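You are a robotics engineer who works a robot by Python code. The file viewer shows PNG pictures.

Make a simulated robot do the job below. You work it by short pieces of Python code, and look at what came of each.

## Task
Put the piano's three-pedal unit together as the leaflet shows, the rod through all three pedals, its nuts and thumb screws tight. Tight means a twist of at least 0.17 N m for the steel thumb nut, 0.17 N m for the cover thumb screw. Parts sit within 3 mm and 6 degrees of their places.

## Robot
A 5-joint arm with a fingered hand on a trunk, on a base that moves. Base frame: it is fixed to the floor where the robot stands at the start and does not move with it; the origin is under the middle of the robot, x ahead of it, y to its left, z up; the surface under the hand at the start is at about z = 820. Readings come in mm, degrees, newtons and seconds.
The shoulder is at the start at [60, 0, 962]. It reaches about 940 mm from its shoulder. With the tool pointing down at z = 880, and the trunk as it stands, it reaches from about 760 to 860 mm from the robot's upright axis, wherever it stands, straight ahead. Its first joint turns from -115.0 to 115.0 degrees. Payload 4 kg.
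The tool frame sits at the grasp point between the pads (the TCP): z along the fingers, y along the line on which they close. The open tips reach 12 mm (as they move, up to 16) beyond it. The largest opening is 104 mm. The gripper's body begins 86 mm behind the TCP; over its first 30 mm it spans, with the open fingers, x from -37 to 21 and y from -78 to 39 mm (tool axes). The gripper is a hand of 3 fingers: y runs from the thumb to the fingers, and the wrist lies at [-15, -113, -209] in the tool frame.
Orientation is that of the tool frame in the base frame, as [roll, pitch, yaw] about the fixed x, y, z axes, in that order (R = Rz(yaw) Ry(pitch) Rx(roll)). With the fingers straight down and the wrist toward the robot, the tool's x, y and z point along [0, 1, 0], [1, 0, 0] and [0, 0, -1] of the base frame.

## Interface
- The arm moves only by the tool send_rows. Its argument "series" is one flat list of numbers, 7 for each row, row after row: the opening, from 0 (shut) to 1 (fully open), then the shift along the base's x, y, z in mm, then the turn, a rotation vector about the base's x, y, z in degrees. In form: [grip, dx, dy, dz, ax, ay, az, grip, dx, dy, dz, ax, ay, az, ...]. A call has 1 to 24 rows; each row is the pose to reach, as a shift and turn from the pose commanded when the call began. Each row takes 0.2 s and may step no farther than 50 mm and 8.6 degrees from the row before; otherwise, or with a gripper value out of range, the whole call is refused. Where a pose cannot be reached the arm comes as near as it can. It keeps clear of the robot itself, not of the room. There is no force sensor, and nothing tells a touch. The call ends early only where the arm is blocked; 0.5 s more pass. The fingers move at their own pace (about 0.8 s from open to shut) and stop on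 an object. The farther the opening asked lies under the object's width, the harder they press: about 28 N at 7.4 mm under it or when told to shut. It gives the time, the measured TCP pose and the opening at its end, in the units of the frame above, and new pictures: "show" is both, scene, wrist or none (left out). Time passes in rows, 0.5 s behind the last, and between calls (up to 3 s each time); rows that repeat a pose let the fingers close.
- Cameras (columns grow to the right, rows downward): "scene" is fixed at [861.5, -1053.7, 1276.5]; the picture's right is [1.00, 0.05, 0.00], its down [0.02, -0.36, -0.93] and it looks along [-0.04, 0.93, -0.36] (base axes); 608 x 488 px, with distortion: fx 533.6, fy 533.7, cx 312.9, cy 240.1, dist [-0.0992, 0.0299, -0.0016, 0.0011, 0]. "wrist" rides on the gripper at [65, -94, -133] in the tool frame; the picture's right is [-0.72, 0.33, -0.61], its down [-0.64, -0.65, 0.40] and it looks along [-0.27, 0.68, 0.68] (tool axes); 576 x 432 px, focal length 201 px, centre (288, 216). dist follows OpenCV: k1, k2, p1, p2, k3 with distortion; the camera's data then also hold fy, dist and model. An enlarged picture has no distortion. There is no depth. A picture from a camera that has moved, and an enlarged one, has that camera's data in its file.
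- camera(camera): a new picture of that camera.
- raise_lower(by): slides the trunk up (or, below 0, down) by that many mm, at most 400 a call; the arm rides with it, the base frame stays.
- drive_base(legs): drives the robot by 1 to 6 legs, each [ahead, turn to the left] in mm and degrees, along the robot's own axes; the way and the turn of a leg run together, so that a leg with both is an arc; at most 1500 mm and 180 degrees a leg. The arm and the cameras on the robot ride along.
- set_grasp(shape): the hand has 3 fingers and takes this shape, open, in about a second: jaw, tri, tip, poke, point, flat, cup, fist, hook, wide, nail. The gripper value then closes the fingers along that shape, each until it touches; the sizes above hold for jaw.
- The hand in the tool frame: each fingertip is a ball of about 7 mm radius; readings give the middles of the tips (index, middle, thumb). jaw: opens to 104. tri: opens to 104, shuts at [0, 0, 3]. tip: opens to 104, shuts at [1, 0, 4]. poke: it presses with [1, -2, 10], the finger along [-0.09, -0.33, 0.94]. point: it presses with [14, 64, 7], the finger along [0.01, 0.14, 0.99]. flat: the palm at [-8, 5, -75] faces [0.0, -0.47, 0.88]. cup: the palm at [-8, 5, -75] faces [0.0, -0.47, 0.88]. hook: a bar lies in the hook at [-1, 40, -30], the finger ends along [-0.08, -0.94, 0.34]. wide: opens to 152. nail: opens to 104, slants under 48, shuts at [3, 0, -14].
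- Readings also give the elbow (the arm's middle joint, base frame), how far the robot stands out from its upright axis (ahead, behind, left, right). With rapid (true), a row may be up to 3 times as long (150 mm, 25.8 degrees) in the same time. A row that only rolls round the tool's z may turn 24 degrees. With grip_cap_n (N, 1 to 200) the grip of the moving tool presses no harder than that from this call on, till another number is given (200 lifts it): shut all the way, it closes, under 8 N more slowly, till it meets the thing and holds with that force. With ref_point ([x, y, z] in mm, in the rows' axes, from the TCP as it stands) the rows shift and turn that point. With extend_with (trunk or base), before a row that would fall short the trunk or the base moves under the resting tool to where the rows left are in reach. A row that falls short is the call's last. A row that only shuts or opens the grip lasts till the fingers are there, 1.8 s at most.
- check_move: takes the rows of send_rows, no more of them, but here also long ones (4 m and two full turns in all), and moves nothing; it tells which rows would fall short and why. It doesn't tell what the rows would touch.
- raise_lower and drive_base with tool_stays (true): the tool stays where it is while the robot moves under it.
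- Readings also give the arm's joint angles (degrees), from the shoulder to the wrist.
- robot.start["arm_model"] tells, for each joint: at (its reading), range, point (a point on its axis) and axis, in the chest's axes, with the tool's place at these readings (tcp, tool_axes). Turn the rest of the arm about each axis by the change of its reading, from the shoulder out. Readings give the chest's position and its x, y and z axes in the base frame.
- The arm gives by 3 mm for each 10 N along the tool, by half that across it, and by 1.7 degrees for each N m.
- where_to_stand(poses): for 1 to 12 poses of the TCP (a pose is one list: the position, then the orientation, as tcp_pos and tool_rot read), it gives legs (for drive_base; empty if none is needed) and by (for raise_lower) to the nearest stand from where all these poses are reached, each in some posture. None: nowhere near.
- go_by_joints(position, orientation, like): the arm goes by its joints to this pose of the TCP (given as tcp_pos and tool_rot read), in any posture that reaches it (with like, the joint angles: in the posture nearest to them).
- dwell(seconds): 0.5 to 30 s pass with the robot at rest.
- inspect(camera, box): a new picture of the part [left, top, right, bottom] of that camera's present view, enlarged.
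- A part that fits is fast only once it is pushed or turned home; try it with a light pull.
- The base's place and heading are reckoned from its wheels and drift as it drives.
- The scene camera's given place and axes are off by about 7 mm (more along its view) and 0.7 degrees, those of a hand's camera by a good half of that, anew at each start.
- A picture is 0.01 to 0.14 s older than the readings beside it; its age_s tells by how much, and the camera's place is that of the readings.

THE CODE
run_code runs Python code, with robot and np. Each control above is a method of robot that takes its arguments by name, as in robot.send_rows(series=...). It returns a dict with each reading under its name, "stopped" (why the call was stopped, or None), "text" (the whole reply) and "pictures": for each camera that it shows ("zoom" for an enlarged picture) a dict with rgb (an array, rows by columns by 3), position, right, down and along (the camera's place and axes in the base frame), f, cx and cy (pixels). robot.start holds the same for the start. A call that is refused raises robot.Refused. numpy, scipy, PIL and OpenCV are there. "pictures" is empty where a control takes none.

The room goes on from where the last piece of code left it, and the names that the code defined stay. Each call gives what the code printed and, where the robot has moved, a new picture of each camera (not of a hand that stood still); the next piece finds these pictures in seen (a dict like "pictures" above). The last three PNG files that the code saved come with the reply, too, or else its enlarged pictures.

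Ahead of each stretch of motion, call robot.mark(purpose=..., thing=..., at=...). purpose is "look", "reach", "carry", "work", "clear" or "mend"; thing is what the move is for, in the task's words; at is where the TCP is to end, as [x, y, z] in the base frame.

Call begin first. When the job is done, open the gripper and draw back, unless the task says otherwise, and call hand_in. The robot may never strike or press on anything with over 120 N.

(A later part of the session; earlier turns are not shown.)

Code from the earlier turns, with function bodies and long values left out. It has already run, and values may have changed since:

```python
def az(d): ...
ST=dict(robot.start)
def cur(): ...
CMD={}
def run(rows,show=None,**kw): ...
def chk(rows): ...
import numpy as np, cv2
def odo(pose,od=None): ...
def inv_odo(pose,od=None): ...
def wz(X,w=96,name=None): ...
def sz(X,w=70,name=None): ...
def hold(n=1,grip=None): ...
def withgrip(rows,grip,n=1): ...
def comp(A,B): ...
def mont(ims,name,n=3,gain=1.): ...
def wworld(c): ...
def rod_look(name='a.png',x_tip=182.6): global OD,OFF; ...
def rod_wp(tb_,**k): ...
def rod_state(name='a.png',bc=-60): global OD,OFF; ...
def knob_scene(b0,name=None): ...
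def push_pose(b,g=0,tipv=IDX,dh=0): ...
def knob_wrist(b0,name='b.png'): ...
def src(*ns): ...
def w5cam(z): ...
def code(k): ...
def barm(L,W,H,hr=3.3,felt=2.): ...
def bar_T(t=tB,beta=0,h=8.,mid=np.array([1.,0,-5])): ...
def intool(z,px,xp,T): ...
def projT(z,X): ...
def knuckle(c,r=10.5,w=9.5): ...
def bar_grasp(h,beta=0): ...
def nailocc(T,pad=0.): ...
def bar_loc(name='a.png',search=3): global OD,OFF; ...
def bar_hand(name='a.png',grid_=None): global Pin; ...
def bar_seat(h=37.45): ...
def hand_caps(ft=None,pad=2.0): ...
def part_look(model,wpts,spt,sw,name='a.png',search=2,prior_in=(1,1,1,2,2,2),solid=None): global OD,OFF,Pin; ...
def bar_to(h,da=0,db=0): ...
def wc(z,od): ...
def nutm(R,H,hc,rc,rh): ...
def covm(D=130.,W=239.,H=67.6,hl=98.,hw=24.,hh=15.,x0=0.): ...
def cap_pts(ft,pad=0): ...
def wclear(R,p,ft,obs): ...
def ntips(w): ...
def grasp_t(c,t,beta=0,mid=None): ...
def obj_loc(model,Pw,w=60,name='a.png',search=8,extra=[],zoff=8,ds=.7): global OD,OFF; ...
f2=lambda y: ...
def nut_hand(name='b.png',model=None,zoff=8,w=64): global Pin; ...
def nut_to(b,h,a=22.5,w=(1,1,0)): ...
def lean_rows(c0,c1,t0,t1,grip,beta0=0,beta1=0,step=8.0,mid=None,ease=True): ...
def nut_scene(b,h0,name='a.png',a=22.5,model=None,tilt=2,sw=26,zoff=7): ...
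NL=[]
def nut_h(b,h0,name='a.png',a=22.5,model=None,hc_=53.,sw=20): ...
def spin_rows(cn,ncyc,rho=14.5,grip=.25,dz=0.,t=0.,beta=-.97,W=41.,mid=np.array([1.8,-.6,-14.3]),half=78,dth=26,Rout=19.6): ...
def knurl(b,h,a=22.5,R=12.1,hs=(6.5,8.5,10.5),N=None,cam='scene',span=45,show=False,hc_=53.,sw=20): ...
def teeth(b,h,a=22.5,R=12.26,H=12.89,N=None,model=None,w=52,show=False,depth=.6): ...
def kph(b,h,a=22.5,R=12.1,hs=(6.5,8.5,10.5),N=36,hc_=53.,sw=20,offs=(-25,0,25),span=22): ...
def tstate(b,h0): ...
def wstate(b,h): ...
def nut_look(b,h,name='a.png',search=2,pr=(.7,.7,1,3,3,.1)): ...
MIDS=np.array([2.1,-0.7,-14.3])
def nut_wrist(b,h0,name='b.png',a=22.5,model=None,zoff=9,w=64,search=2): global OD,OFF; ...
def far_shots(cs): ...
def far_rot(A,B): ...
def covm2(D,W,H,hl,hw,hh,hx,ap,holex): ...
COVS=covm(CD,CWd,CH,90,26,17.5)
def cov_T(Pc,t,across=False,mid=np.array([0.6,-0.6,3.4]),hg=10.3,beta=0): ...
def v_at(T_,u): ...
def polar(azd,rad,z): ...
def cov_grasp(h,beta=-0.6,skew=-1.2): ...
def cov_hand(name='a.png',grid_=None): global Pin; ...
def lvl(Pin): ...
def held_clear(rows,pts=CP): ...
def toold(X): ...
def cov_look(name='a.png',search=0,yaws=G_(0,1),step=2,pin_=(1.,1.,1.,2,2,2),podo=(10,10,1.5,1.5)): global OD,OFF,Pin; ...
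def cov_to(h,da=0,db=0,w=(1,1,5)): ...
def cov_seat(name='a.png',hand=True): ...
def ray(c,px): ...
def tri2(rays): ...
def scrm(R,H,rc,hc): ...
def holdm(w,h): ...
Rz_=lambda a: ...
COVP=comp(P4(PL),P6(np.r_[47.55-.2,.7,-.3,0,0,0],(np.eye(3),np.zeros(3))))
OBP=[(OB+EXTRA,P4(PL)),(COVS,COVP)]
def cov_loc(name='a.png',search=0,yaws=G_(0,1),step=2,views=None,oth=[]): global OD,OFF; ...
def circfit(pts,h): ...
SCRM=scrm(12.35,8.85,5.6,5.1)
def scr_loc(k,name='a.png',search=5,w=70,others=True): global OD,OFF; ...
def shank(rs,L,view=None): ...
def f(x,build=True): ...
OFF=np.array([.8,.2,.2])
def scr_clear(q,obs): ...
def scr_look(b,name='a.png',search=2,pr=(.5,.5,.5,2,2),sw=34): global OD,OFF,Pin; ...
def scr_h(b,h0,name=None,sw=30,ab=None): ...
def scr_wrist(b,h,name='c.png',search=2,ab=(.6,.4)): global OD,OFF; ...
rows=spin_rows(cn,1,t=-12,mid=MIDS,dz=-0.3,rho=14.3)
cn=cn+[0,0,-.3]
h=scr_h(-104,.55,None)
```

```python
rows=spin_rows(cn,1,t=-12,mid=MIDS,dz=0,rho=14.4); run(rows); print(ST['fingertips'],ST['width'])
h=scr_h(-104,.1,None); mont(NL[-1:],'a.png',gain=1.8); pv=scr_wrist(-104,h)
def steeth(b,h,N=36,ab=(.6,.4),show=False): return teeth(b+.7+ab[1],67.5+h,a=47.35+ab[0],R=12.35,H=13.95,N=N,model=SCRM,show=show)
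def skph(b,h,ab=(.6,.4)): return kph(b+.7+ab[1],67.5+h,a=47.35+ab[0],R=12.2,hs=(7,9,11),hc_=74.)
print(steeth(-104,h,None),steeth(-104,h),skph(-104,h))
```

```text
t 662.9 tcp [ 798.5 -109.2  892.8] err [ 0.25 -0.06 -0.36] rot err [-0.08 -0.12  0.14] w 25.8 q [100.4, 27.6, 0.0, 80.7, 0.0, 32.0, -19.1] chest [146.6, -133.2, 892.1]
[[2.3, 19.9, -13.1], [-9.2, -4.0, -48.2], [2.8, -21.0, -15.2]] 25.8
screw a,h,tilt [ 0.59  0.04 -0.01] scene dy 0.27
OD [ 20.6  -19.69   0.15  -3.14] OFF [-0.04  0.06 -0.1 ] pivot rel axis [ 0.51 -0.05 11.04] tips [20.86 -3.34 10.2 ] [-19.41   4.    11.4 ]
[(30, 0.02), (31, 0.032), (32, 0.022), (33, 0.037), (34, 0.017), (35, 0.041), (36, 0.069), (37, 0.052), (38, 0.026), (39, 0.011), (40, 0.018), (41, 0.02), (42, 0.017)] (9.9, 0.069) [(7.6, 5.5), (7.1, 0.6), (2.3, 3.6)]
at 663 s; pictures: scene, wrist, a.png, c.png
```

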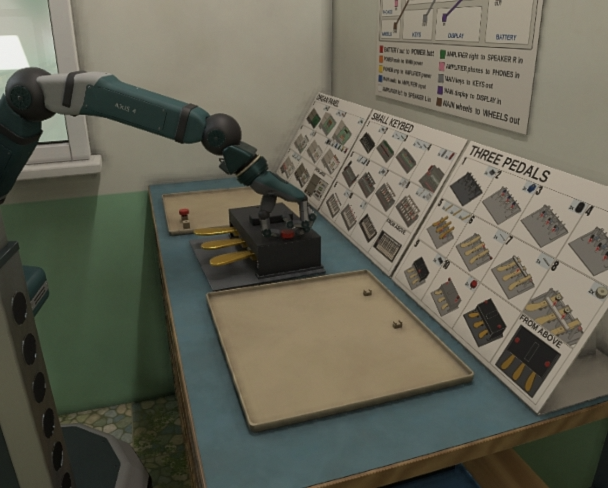

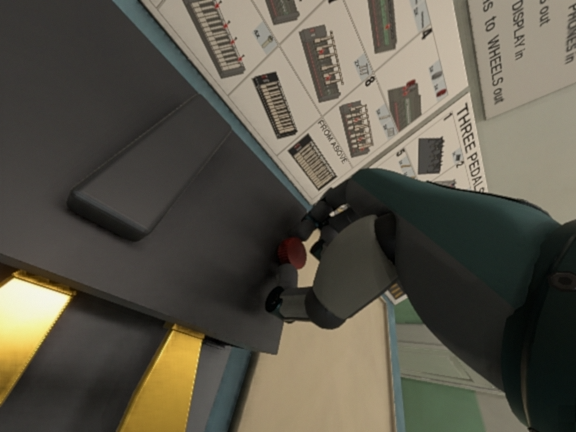

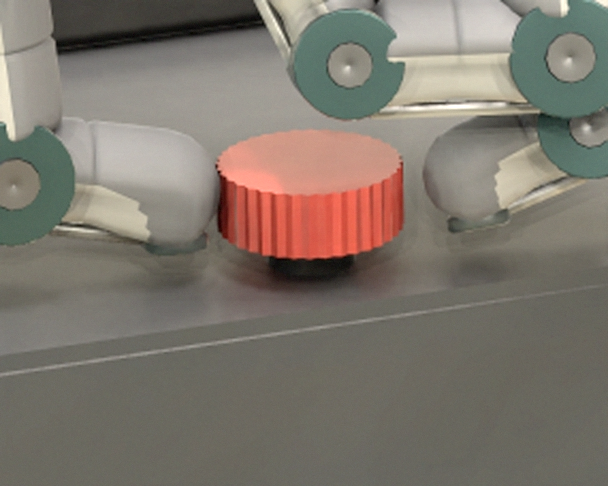

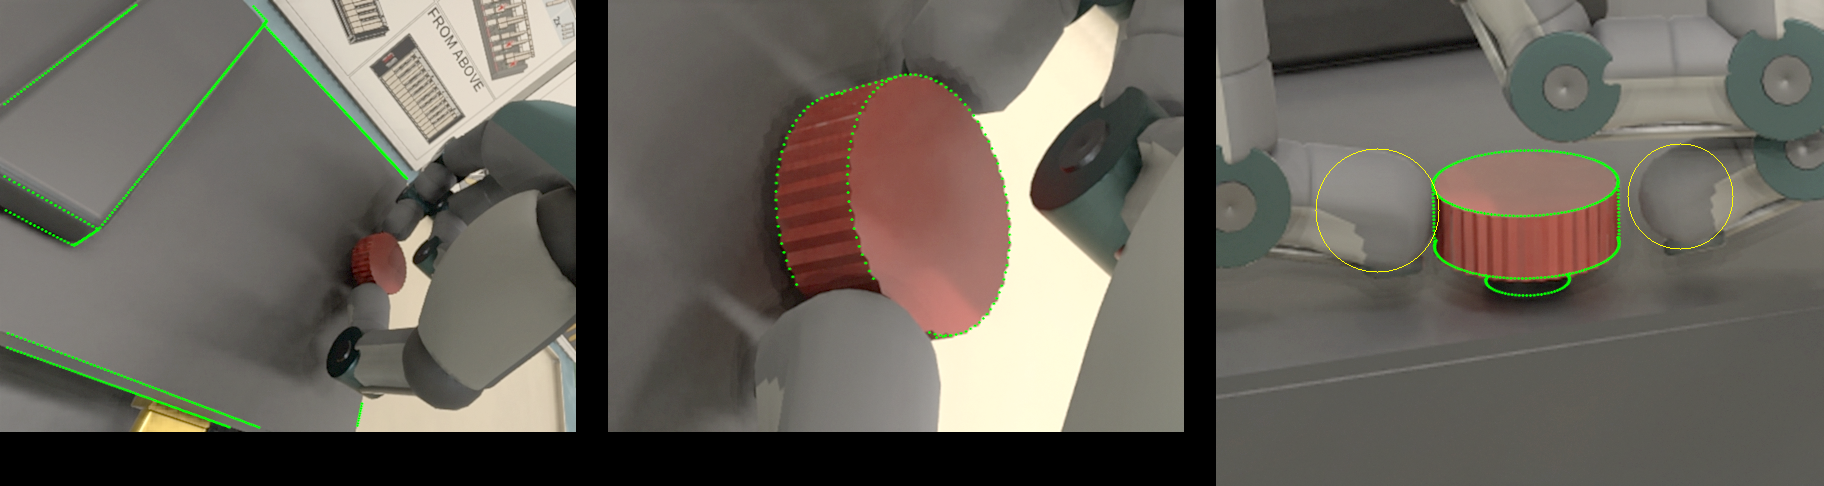

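```python
def sstate(b,h0,ab=(.6,.4)):
    h=scr_h(b,h0,None,ab=ab); p,R=cur(); print('  knurl',skph(b,h,ab),'teeth',steeth(b,h,ab=ab,show=True),'tips',ST['fingertips'][0],ST['fingertips'][2],'yaw',round(az(R[:,1])-21.1,1),'cmd yaw',round(az(CMD['R'][:,1])-21.1,1)); return h
Rc=odo(COVP)[0]
cT=cn+Rc@np.array([-.3,0,-.7])
rows=lean_rows(cn,cT,-12,-38,.29,-.97,-.97,step=8.3); rows=withgrip(rows,0,2); run(rows,grip_cap_n=20); h=sstate(-104,h)
run(lean_rows(cT,cT,-38,-12,0,-.97,-.97,step=6.5)); h=sstate(-104,h)
run(lean_rows(cT,cT,-12,-6,0,-.97,-.97,step=6,ease=False)); h=sstate(-104,h)
mont(NL[-6:],'a.png',n=2,gain=1.3)
```

```text
t 665.9 tcp [ 804.2 -113.1  897.5] err [ 1.18 -0.75  1.47] rot err [ 0.2  -0.12 -0.27] w 17.3 q [98.9, 22.7, 0.0, 93.3, 0.0, 12.2, -51.4] chest [146.6, -133.5, 892.1]
screw a,h,tilt [0.63 0.09 0.06] scene dy 0.31
  knurl [(6.7, 5.2), (6.5, 2.7), (1.3, 1.9)] teeth (9.2, 0.043) tips [5.6, 15.0, -12.2] [3.4, -18.4, -14.9] yaw 15.6 cmd yaw 15.9
t 667.7 tcp [ 796.7 -109.2  893.4] err [-1.27  0.05  0.94] rot err [ 0.08 -0.39  0.09] w 16.5 q [100.4, 27.5, 0.0, 81.1, 0.0, 31.6, -19.0] chest [146.6, -133.3, 892.0]
screw a,h,tilt [0.47 0.01 0.12] scene dy 0.26
  knurl [(0.3, 5.4), (0.2, 1.0), (4.9, 2.9)] teeth (3.2, 0.064) tips [5.6, 15.0, -12.2] [2.0, -18.1, -14.8] yaw -9.2 cmd yaw -9.3
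t 668.6 tcp [ 797.  -108.2  892.3] err [-0.22 -0.18  0.3 ] rot err [-0.1  -0.03  0.04] w 16.5 q [100.9, 28.1, 0.0, 79.9, 0.0, 33.6, -9.9] chest [146.6, -133.0, 892.1]
screw a,h,tilt [ 0.58 -0.   -0.03] scene dy 0.28
  knurl [(7.0, 4.5), (6.7, 1.3), (1.5, 2.4)] teeth (9.4, 0.077) tips [3.0, 16.3, -12.9] [4.8, -18.0, -14.8] yaw -17.1 cmd yaw -17.1
at 669 s; pictures: scene, wrist, a.png
```

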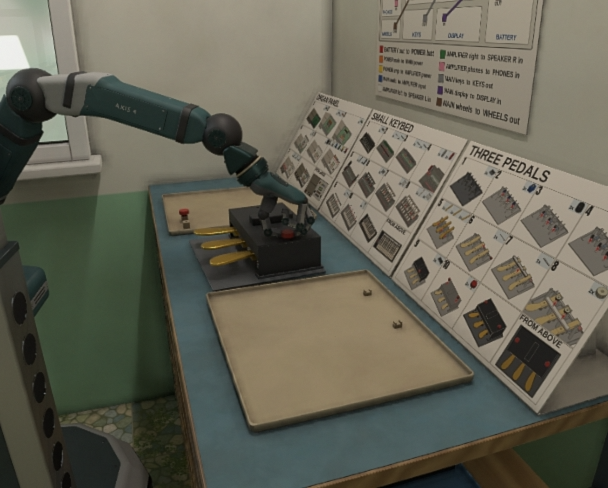

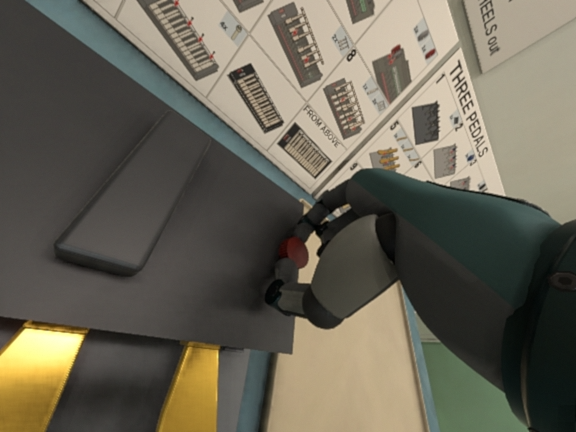

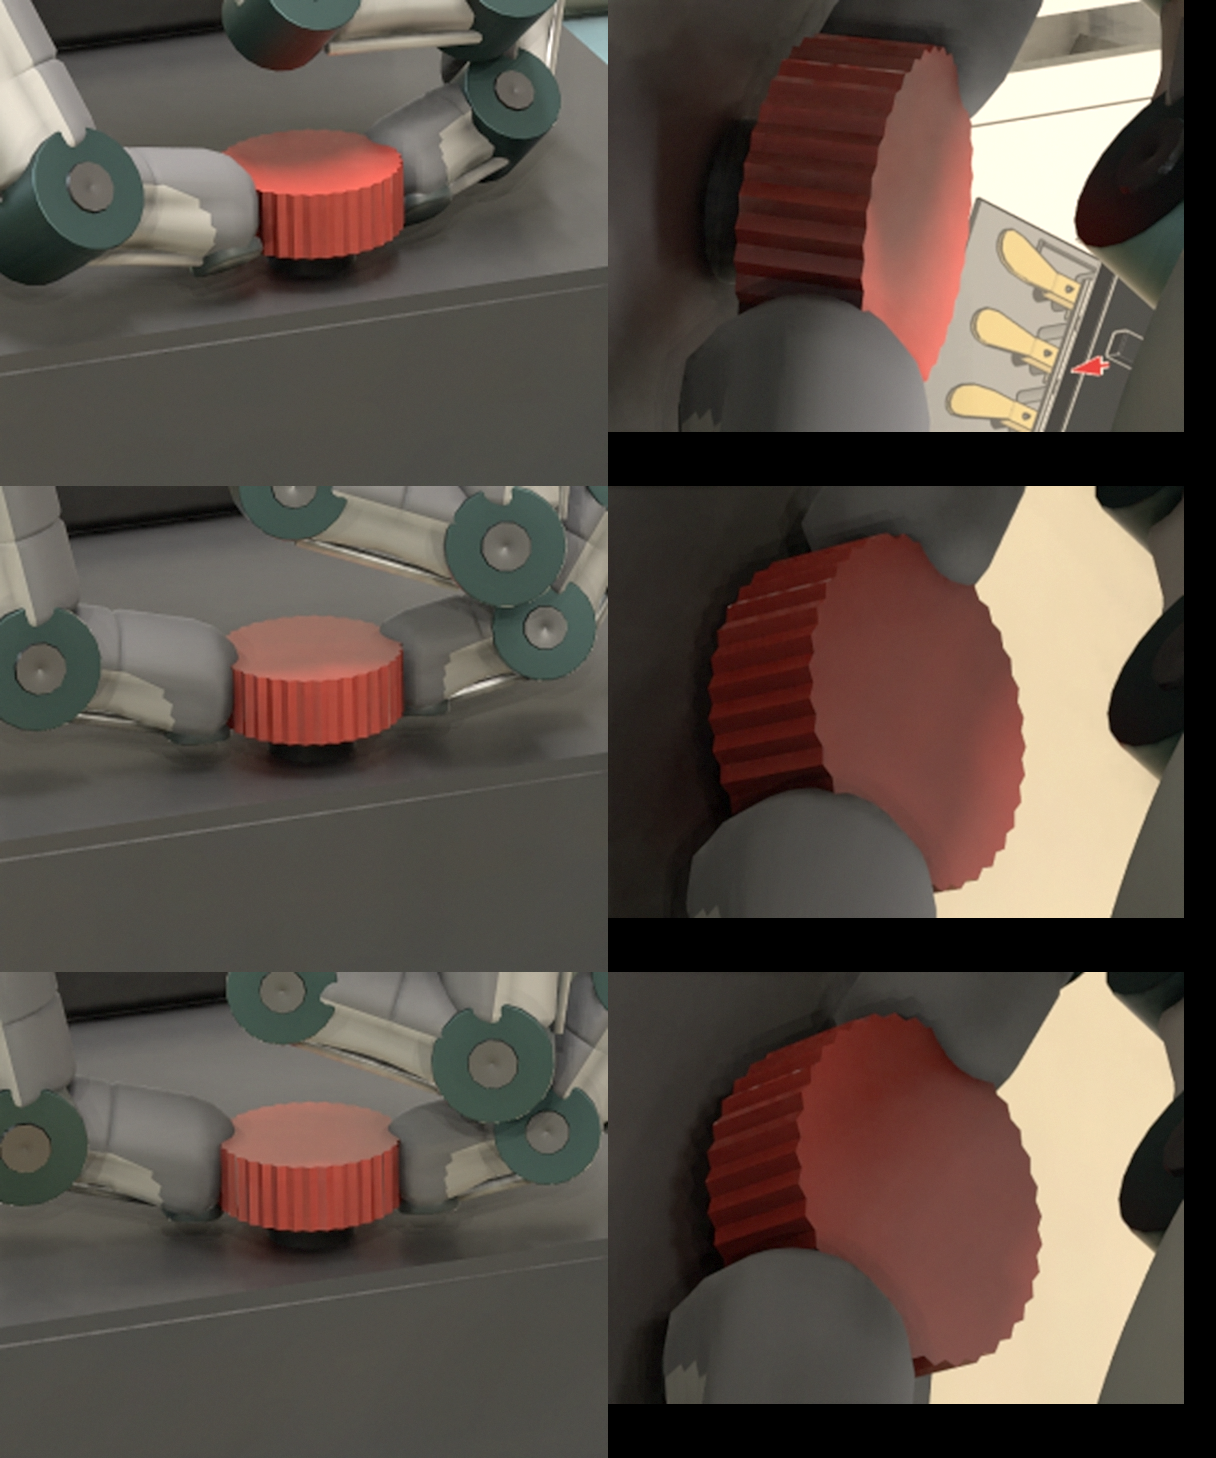

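```python
run(lean_rows(cT,cT,-6,12,0,-.97,-.97,step=6.5,ease=False)); h=sstate(-104,h)
run(lean_rows(cT,cT,12,18,0,-.97,-.97,step=6,ease=False)); h=sstate(-104,0.)
mont(NL[-4:],'a.png',n=2,gain=1.3)
```

```text
t 670.1 tcp [ 797.4 -103.1  891.6] err [0.16 0.87 0.02] rot err [-0.07 -0.19  0.16] w 16.5 q [101.9, 26.3, 0.0, 84.1, 0.0, 29.8, 19.0] chest [146.6, -133.0, 892.1]
screw a,h,tilt [ 0.39 -0.1   0.63] scene dy 0.29
  knurl [(7.4, 2.3), (2.4, 1.9), (2.1, 3.7)] teeth (9.1, 0.067) tips [3.0, 16.3, -12.9] [4.0, -17.6, -15.1] yaw -40.9 cmd yaw -41.1
t 671.0 tcp [ 798.2 -101.8  892.8] err [0.23 0.98 1.04] rot err [0.01 0.02 0.01] w 16.4 q [102.2, 25.1, 0.0, 87.1, 0.0, 26.3, 28.0] chest [147.0, -132.8, 892.1]
screw a,h,tilt [ 0.41 -0.19  0.75] scene dy 0.29
  knurl [(4.5, 1.0), (9.9, 2.5), (0.0, 1.1)] teeth (6.5, 0.076) tips [3.3, 15.4, -13.2] [4.0, -17.6, -15.1] yaw -48.1 cmd yaw -48.1
at 671 s; pictures: scene, wrist, a.png
```

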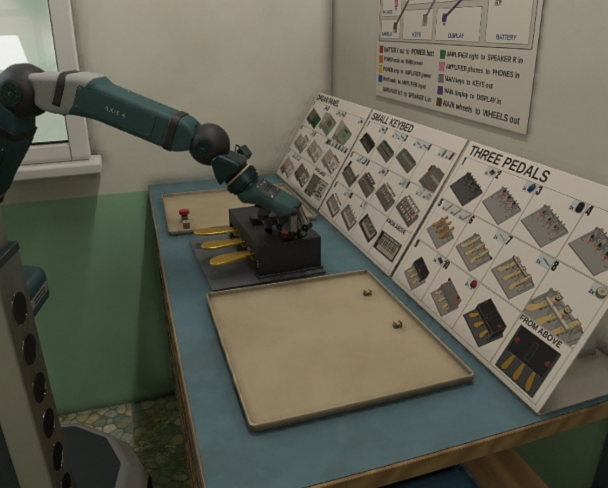

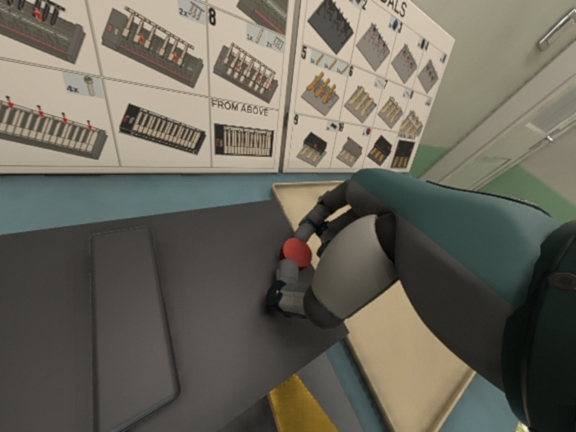

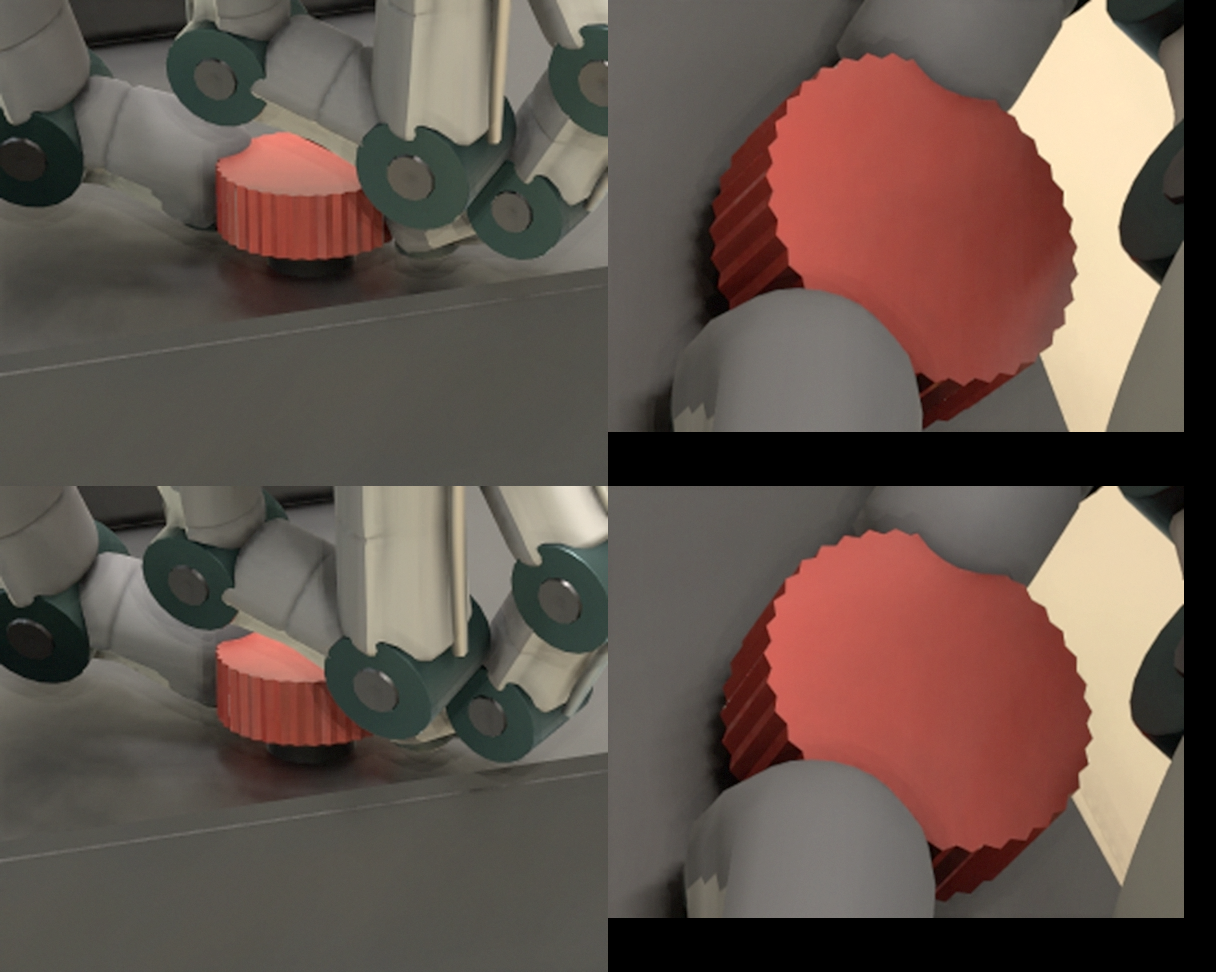

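```python
run(lean_rows(cT,cT+[0,0,.2],18,25,0,-.97,-.97,step=6,ease=False)); h=sstate(-104,-.1)
cU=cT+[0,0,-.3]
rows=hold(2,.29)+lean_rows(cT+[0,0,.2],cU,25,-38,.29,-.97,-.97,step=8.3); rows=withgrip(rows,0,2); run(rows,grip_cap_n=24); h=sstate(-104,-.1)
run(lean_rows(cU,cU,-38,-16,0,-.97,-.97,step=6.5)); h=sstate(-104,h)
run(lean_rows(cU,cU,-16,-10,0,-.97,-.97,step=6,ease=False)); h=sstate(-104,h)
mont(NL[-6:],'a.png',n=2,gain=1.3)
```

```text
t 671.8 tcp [ 799.1 -101.6  891.4] err [-0.03  0.01 -0.96] rot err [-0.04  0.11  0.03] w 16.0 q [102.4, 23.6, 0.0, 91.1, 0.0, 20.9, 37.0] chest [146.9, -132.8, 892.1]
screw a,h,tilt [ 0.45 -0.26  0.58] scene dy 0.27
  knurl [(6.8, 1.6), (2.0, 0.5), (0.0, 0.0)] teeth (8.9, 0.076) tips [4.6, 14.2, -12.5] [2.8, -18.1, -15.5] yaw -55.2 cmd yaw -55.3
t 677.2 tcp [ 801.5 -111.3  896.2] err [-1.52  1.05  0.47] rot err [0.19 0.07 0.14] w 18.1 q [98.8, 22.5, 0.0, 93.5, 0.0, 12.2, -51.5] chest [146.6, -133.1, 892.1]
screw a,h,tilt [ 0.67 -0.04 -0.1 ] scene dy 0.32
  knurl [(8.9, 5.9), (8.8, 2.4), (3.7, 1.0)] teeth (0.7, 0.065) tips [3.1, 16.0, -13.7] [1.4, -17.6, -15.6] yaw 16.0 cmd yaw 15.9
t 678.9 tcp [ 799.  -111.2  895.4] err [ 0.37 -1.24  2.86] rot err [ 0.22 -0.43 -0.43] w 17.1 q [100.2, 27.0, 0.0, 82.0, 0.0, 29.8, -24.6] chest [146.7, -133.7, 892.1]
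screw a,h,tilt [ 0.67 -0.1  -0.25] scene dy 0.27
  knurl [(2.2, 6.1), (1.8, 1.6), (6.7, 3.0)] teeth (4.1, 0.076) tips [8.9, 15.2, -13.9] [0.6, -17.8, -13.0] yaw -4.9 cmd yaw -4.5
t 679.7 tcp [ 797.4 -110.1  893. ] err [-0.29 -1.24  1.01] rot err [ 0.33 -0.16 -0.26] w 17.2 q [100.6, 27.9, 0.0, 80.3, 0.0, 32.6, -15.7] chest [147.6, -134.4, 891.4]
screw a,h,tilt [ 0.64 -0.12 -0.19] scene dy 0.26
  knurl [(3.5, 6.1), (3.0, 1.3), (8.1, 3.0)] teeth (6.8, 0.092) tips [8.9, 15.2, -13.9] [-0.5, -17.4, -14.1] yaw -12.1 cmd yaw -11.8
at 680 s; pictures: scene, wrist, a.png
```

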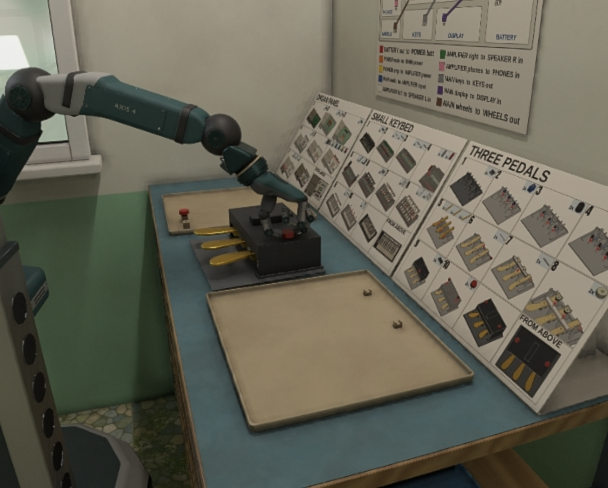

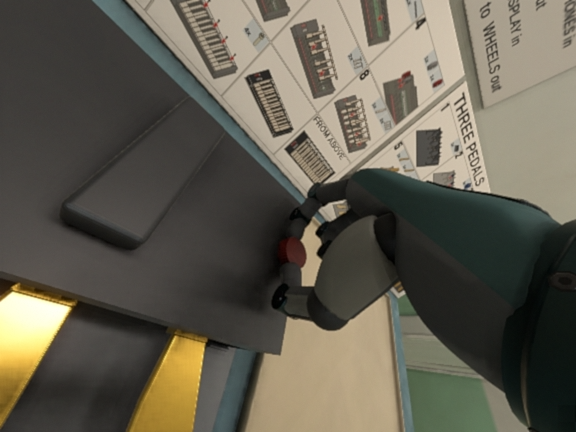

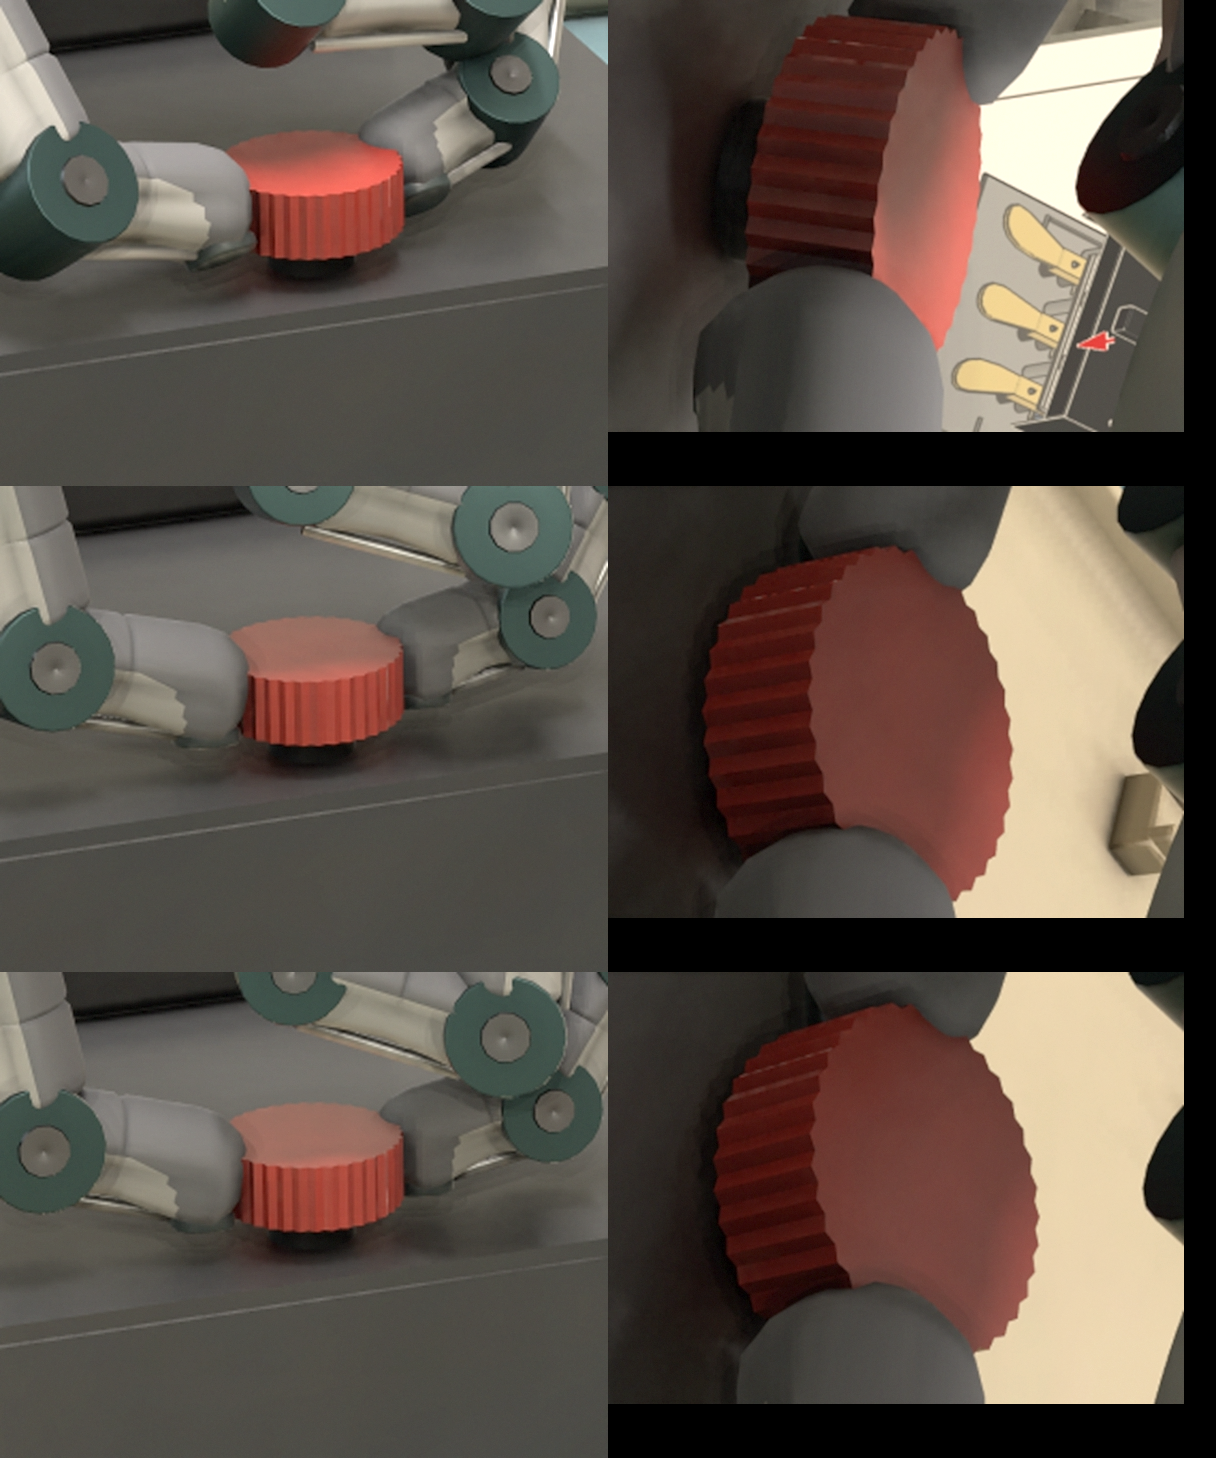

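```python
run(lean_rows(cU,cU,-10,-4,0,-.97,-.97,step=6,ease=False),grip_cap_n=28); h=sstate(-104,-.1)
run(lean_rows(cU,cU,-4,3,0,-.97,-.97,step=6,ease=False)); h=sstate(-104,-.1)
run(lean_rows(cU,cU,3,10,0,-.97,-.97,step=6,ease=False)); h=sstate(-104,-.1)
mont(NL[-6:],'a.png',n=2,gain=1.3)
```

```text
t 680.5 tcp [ 796.4 -106.6  892.2] err [-0.65  0.98  0.61] rot err [ 0.1   0.07 -0.29] w 16.5 q [101.0, 28.2, 0.0, 79.7, 0.0, 34.0, -6.2] chest [146.3, -134.1, 892.1]
screw a,h,tilt [ 0.55 -0.16  0.  ] scene dy 0.27
  knurl [(6.1, 5.1), (6.3, 0.2), (0.8, 3.7)] teeth (8.0, 0.064) tips [3.5, 15.2, -13.8] [5.0, -16.9, -15.8] yaw -20.0 cmd yaw -19.7
t 681.3 tcp [ 796.2 -106.3  892.1] err [-0.58 -0.32  0.78] rot err [-0.13 -0.21  0.03] w 15.8 q [101.5, 27.6, 0.0, 81.0, 0.0, 33.1, 4.8] chest [146.5, -133.6, 892.1]
screw a,h,tilt [ 0.48 -0.17  0.19] scene dy 0.29
  knurl [(6.3, 3.1), (6.0, 0.4), (0.8, 4.1)] teeth (8.6, 0.081) tips [3.5, 15.2, -13.8] [6.2, -16.9, -14.7] yaw -29.3 cmd yaw -29.3
t 682.1 tcp [ 796.3 -105.   892.5] err [-0.76 -0.6   1.24] rot err [-0.13 -0.08  0.07] w 15.7 q [102.0, 26.8, 0.0, 83.0, 0.0, 31.1, 15.9] chest [146.2, -132.3, 890.7]
screw a,h,tilt [ 0.48 -0.26  0.45] scene dy 0.29
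  knurl [(4.5, 2.3), (9.6, 1.3), (9.3, 4.5)] teeth (6.6, 0.081) tips [3.5, 15.2, -13.8] [6.2, -16.9, -14.7] yaw -38.5 cmd yaw -38.6
at 682 s; pictures: scene, wrist, a.png
```

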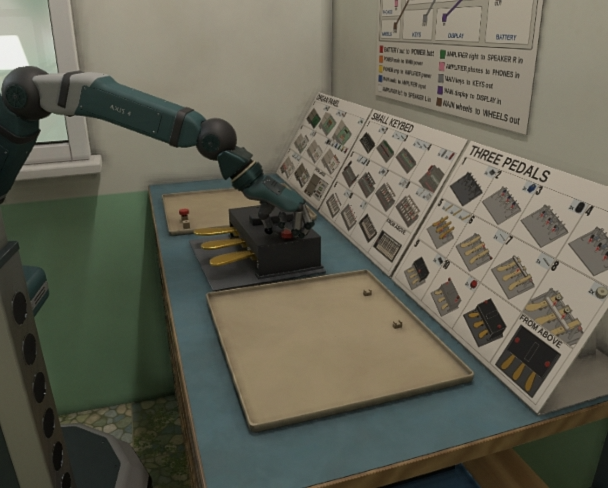

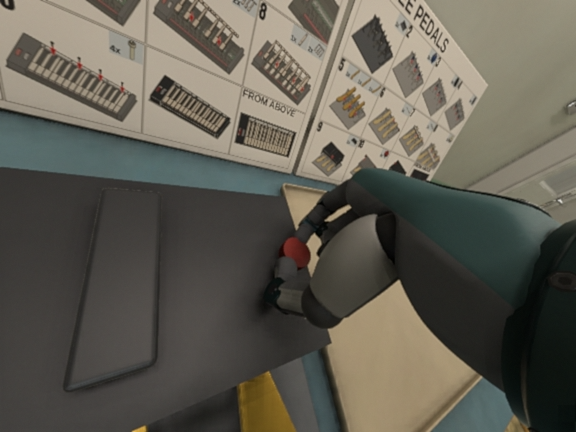

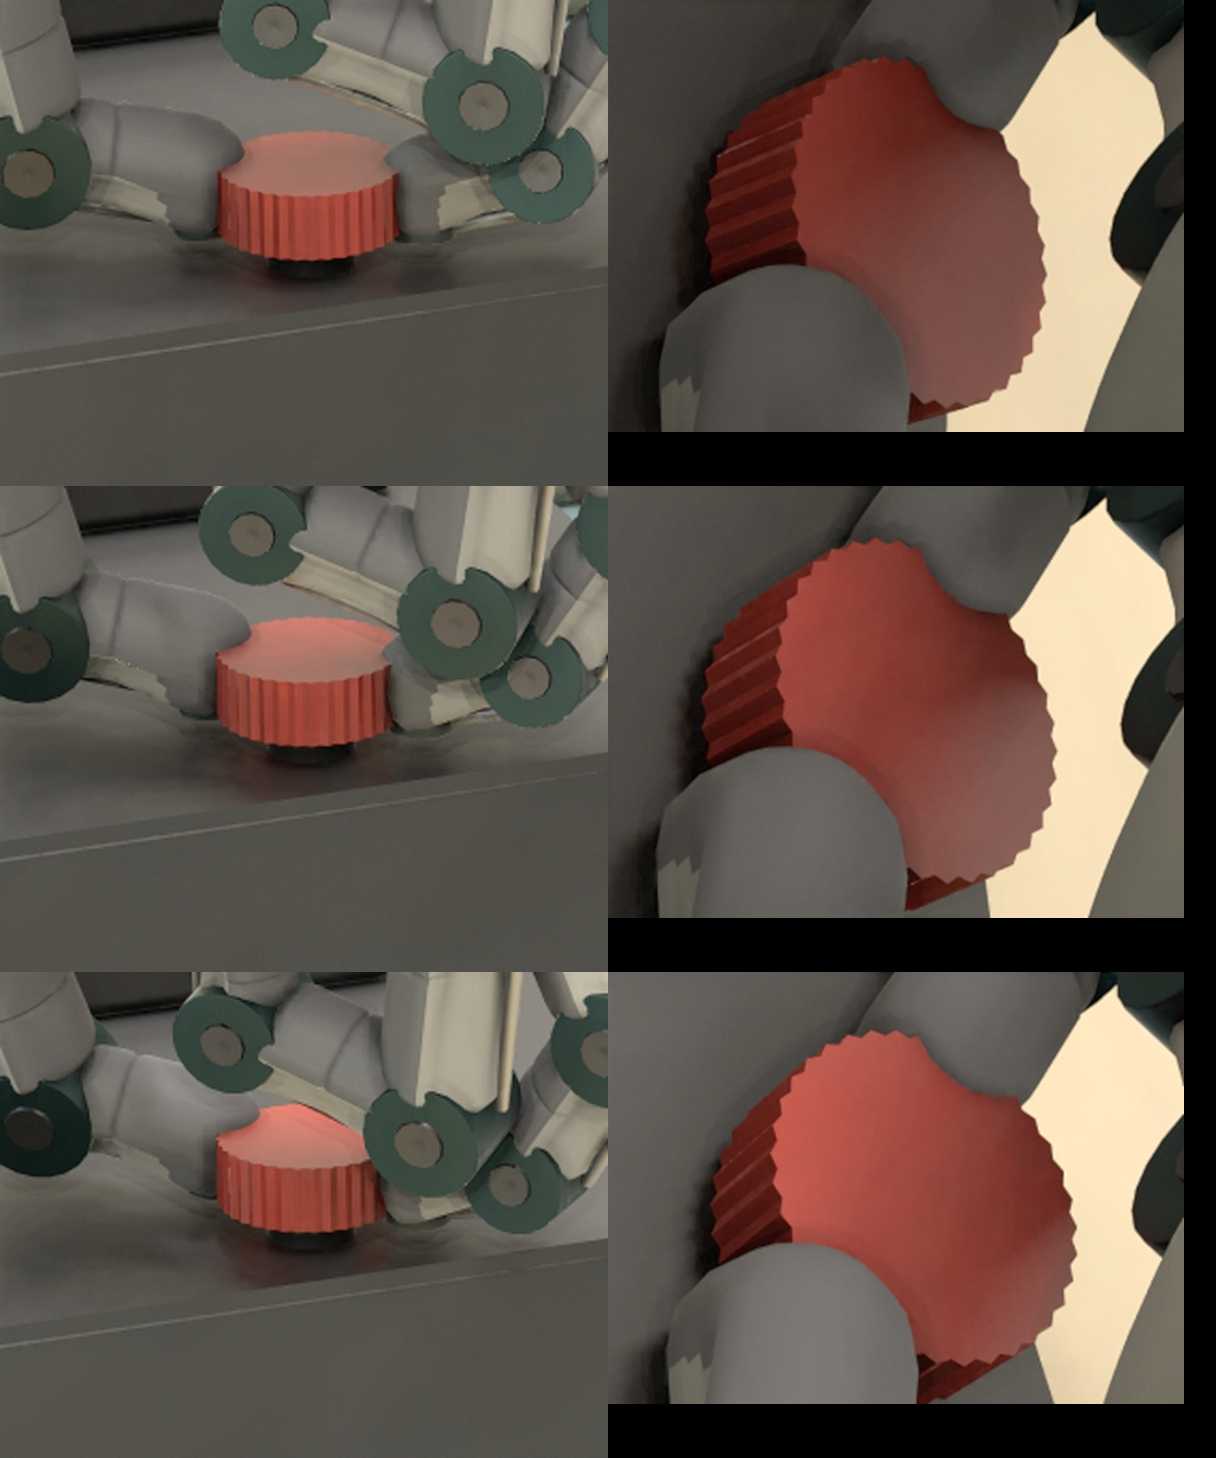

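```python
run(lean_rows(cU,cU+[0,0,.1],10,16,0,-.97,-.97,step=6,ease=False)); h=sstate(-104,-.2)
run(lean_rows(cU+[0,0,.1],cU+[0,0,.2],16,22,0,-.97,-.97,step=6,ease=False)); h=sstate(-104,-.2)
run(lean_rows(cU+[0,0,.2],cU+[0,0,.3],22,28,0,-.97,-.97,step=6,ease=False)); h=sstate(-104,-.2)
mont(NL[-6:],'a.png',n=2,gain=1.3)
```

```text
t 682.9 tcp [ 798.  -103.9  890.8] err [ 0.3  -0.73 -0.68] rot err [-0.22  0.    0.23] w 15.7 q [102.2, 25.7, 0.0, 85.8, 0.0, 27.8, 24.8] chest [146.2, -132.2, 890.7]
screw a,h,tilt [ 0.39 -0.27  0.63] scene dy 0.29
  knurl [(9.8, 1.0), (4.4, 3.0), (4.2, 1.7)] teeth (2.1, 0.078) tips [3.5, 15.2, -13.8] [3.7, -17.0, -15.1] yaw -45.7 cmd yaw -45.9
t 683.7 tcp [ 798.5 -101.2  892.2] err [-0.11  0.89  0.34] rot err [ 0.15 -0.15  0.09] w 15.7 q [102.4, 24.3, 0.0, 89.3, 0.0, 23.2, 33.4] chest [146.5, -132.1, 890.7]
screw a,h,tilt [ 0.31 -0.39  1.04] scene dy 0.28
  knurl [(4.7, 1.3), (0.3, 1.5), (4.2, 0.1)] teeth (7.6, 0.072) tips [3.5, 15.2, -13.8] [3.7, -16.7, -15.4] yaw -52.3 cmd yaw -52.4
t 684.4 tcp [ 799.6 -100.9  891.5] err [-0.1   0.29 -0.89] rot err [-0.08  0.06  0.18] w 15.7 q [102.5, 23.0, 0.0, 92.9, 0.0, 18.0, 40.7] chest [146.4, -132.0, 890.7]
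screw a,h,tilt [ 0.27 -0.41  1.09] scene dy 0.28
  knurl [(0.1, 1.2), (1.0, 0.0), (0.0, 0.0)] teeth (2.0, 0.082) tips [2.7, 15.2, -12.9] [3.7, -16.7, -15.4] yaw -57.8 cmd yaw -58.0
at 684 s; pictures: scene, wrist, a.png
```

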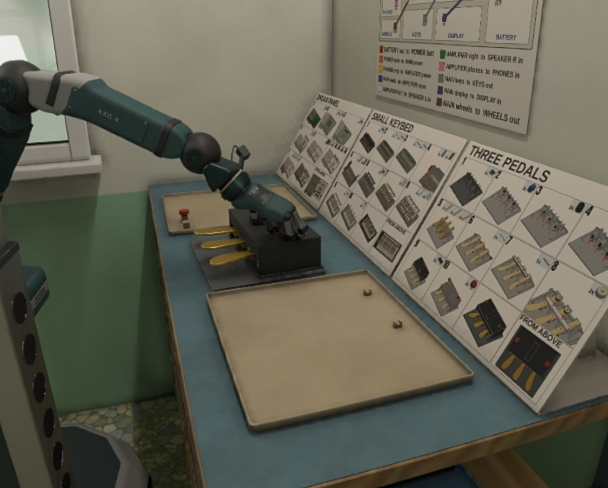

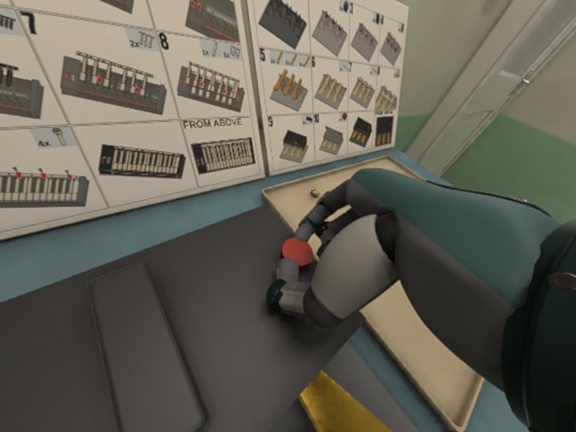

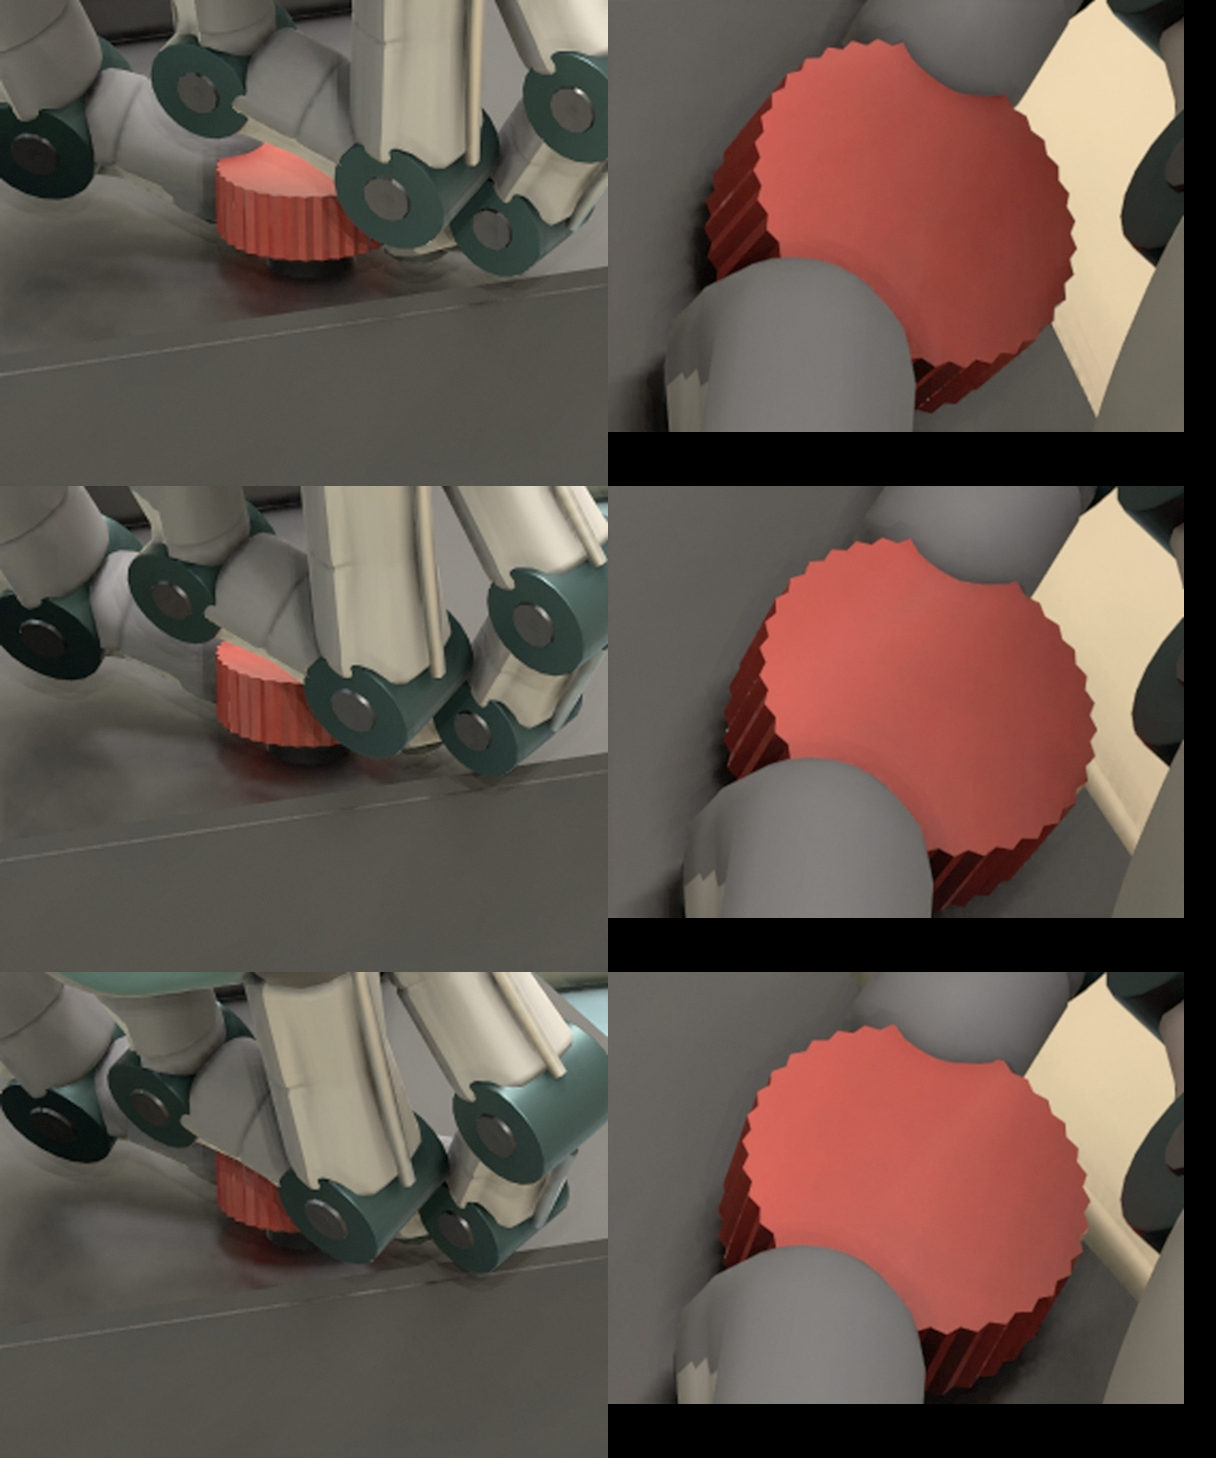

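```python
cV=cU+[0,0,-.3]
rows=hold(2,.29)+lean_rows(cU+[0,0,.3],cV,28,-40,.29,-.97,-.97,step=8.3); run(rows); h=sstate(-104,-.2)
Ps=odo(comp(COVP,(np.eye(3),np.array([.6,-103.6,67.8]))))
zg=wz(Ps[1]+[0,0,1],26); zs=sz(inv_odo(Ps)[1]+[0,0,2],12)
def boost(im,g=.5): im=im.astype(float); return np.clip(255*(im/np.percentile(im,90))**g,0,255).astype(np.uint8)
mont([boost(zg['rgb'],.8),boost(zs['rgb'],.8)],'a.png',n=2)
```

```text
t 688.7 tcp [ 802.3 -113.8  896.6] err [-1.09 -1.33  0.8 ] rot err [ 0.22  0.04 -0.11] w 30.4 q [98.8, 22.3, 0.0, 94.7, 0.0, 9.9, -53.3] chest [146.2, -132.6, 890.7]
screw a,h,tilt [ 0.64 -0.2  -0.02] scene dy 0.31
  knurl [(0.2, 5.4), (0.0, 2.6), (4.7, 0.8)] teeth (2.2, 0.052) tips [2.1, 21.3, -14.2] [2.2, -23.7, -14.7] yaw 17.0 cmd yaw 17.1
at 689 s; pictures: scene, wrist, a.png
```

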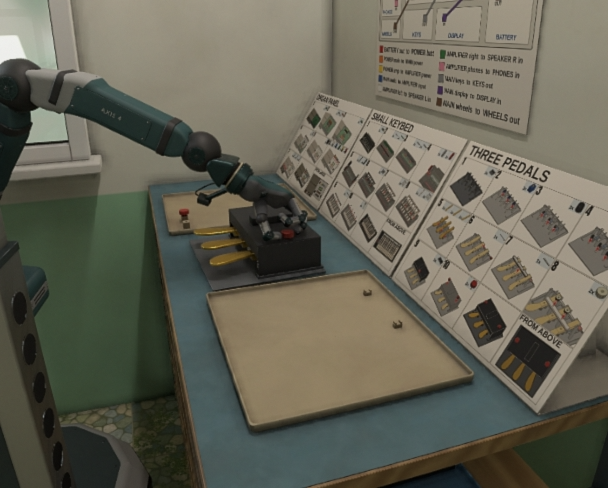

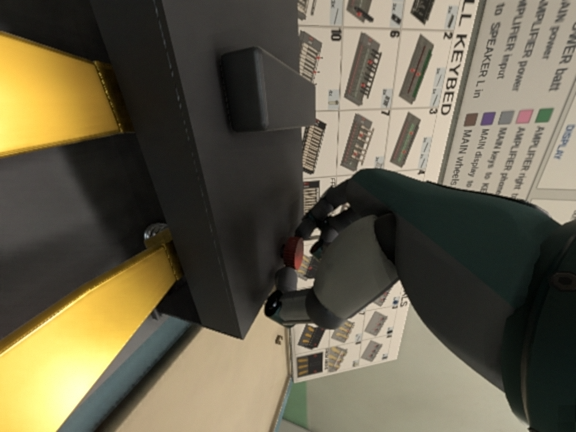

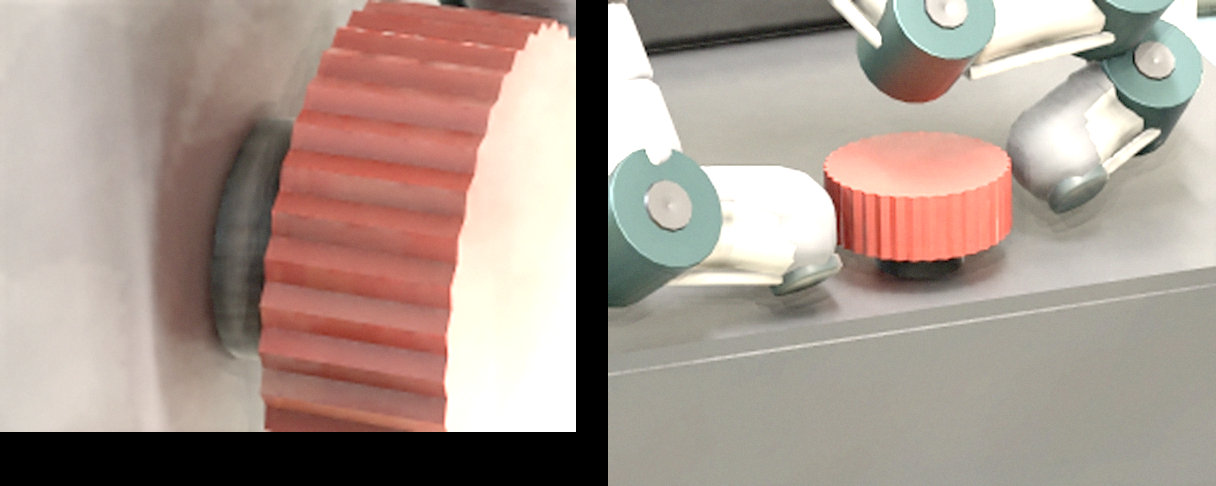

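```python
run(hold(2,0),grip_cap_n=28)
run(lean_rows(cV,cV,-40,-18,0,-.97,-.97,step=6.5)); h=sstate(-104,-.25)
run(lean_rows(cV,cV,-18,-12,0,-.97,-.97,step=6,ease=False)); h=sstate(-104,-.25)
run(lean_rows(cV,cV,-12,-6,0,-.97,-.97,step=6,ease=False)); h=sstate(-104,-.25)
mont(NL[-6:],'a.png',n=2,gain=1.3)
```

```text
t 689.8 tcp [ 804.8 -113.8  896.8] err [ 1.41 -1.33  1.  ] rot err [ 0.16 -0.39 -0.25] w 18.9 q [98.9, 22.4, 0.0, 94.5, 0.0, 9.8, -53.3] chest [147.9, -135.0, 892.7]
t 691.5 tcp [ 798.8 -109.8  892.4] err [-0.2   0.48 -0.06] rot err [ 0.15 -0.13 -0.25] w 16.0 q [100.0, 26.8, 0.0, 82.7, 0.0, 28.9, -27.7] chest [147.5, -135.0, 892.7]
screw a,h,tilt [ 0.57 -0.29 -0.09] scene dy 0.27
  knurl [(9.6, 4.4), (9.6, 1.4), (4.2, 1.2)] teeth (1.6, 0.06) tips [3.1, 15.2, -13.1] [1.9, -16.8, -15.3] yaw -2.2 cmd yaw -2.0
t 692.2 tcp [ 797.1 -107.9  890.4] err [-0.88  1.34 -1.46] rot err [-0.06 -0.22 -0.08] w 15.6 q [100.4, 27.6, 0.0, 81.1, 0.0, 31.6, -19.1] chest [147.6, -134.8, 892.7]
screw a,h,tilt [ 0.58 -0.3  -0.08] scene dy 0.27
  knurl [(6.1, 4.7), (5.9, 1.2), (0.7, 1.9)] teeth (8.8, 0.058) tips [3.1, 15.2, -13.1] [1.0, -17.2, -15.1] yaw -9.2 cmd yaw -9.2
t 692.8 tcp [ 797.1 -107.1  891.9] err [-0.12  0.92  0.5 ] rot err [ 0.01 -0.22  0.13] w 15.6 q [100.9, 28.0, 0.0, 80.1, 0.0, 33.3, -9.9] chest [147.6, -134.7, 892.7]
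screw a,h,tilt [ 0.6  -0.31 -0.11] scene dy 0.27
  knurl [(3.4, 3.9), (3.2, 1.1), (8.0, 2.3)] teeth (5.9, 0.06) tips [3.1, 15.2, -13.1] [1.0, -17.2, -15.1] yaw -16.9 cmd yaw -17.0
at 693 s; pictures: scene, wrist, a.png
```

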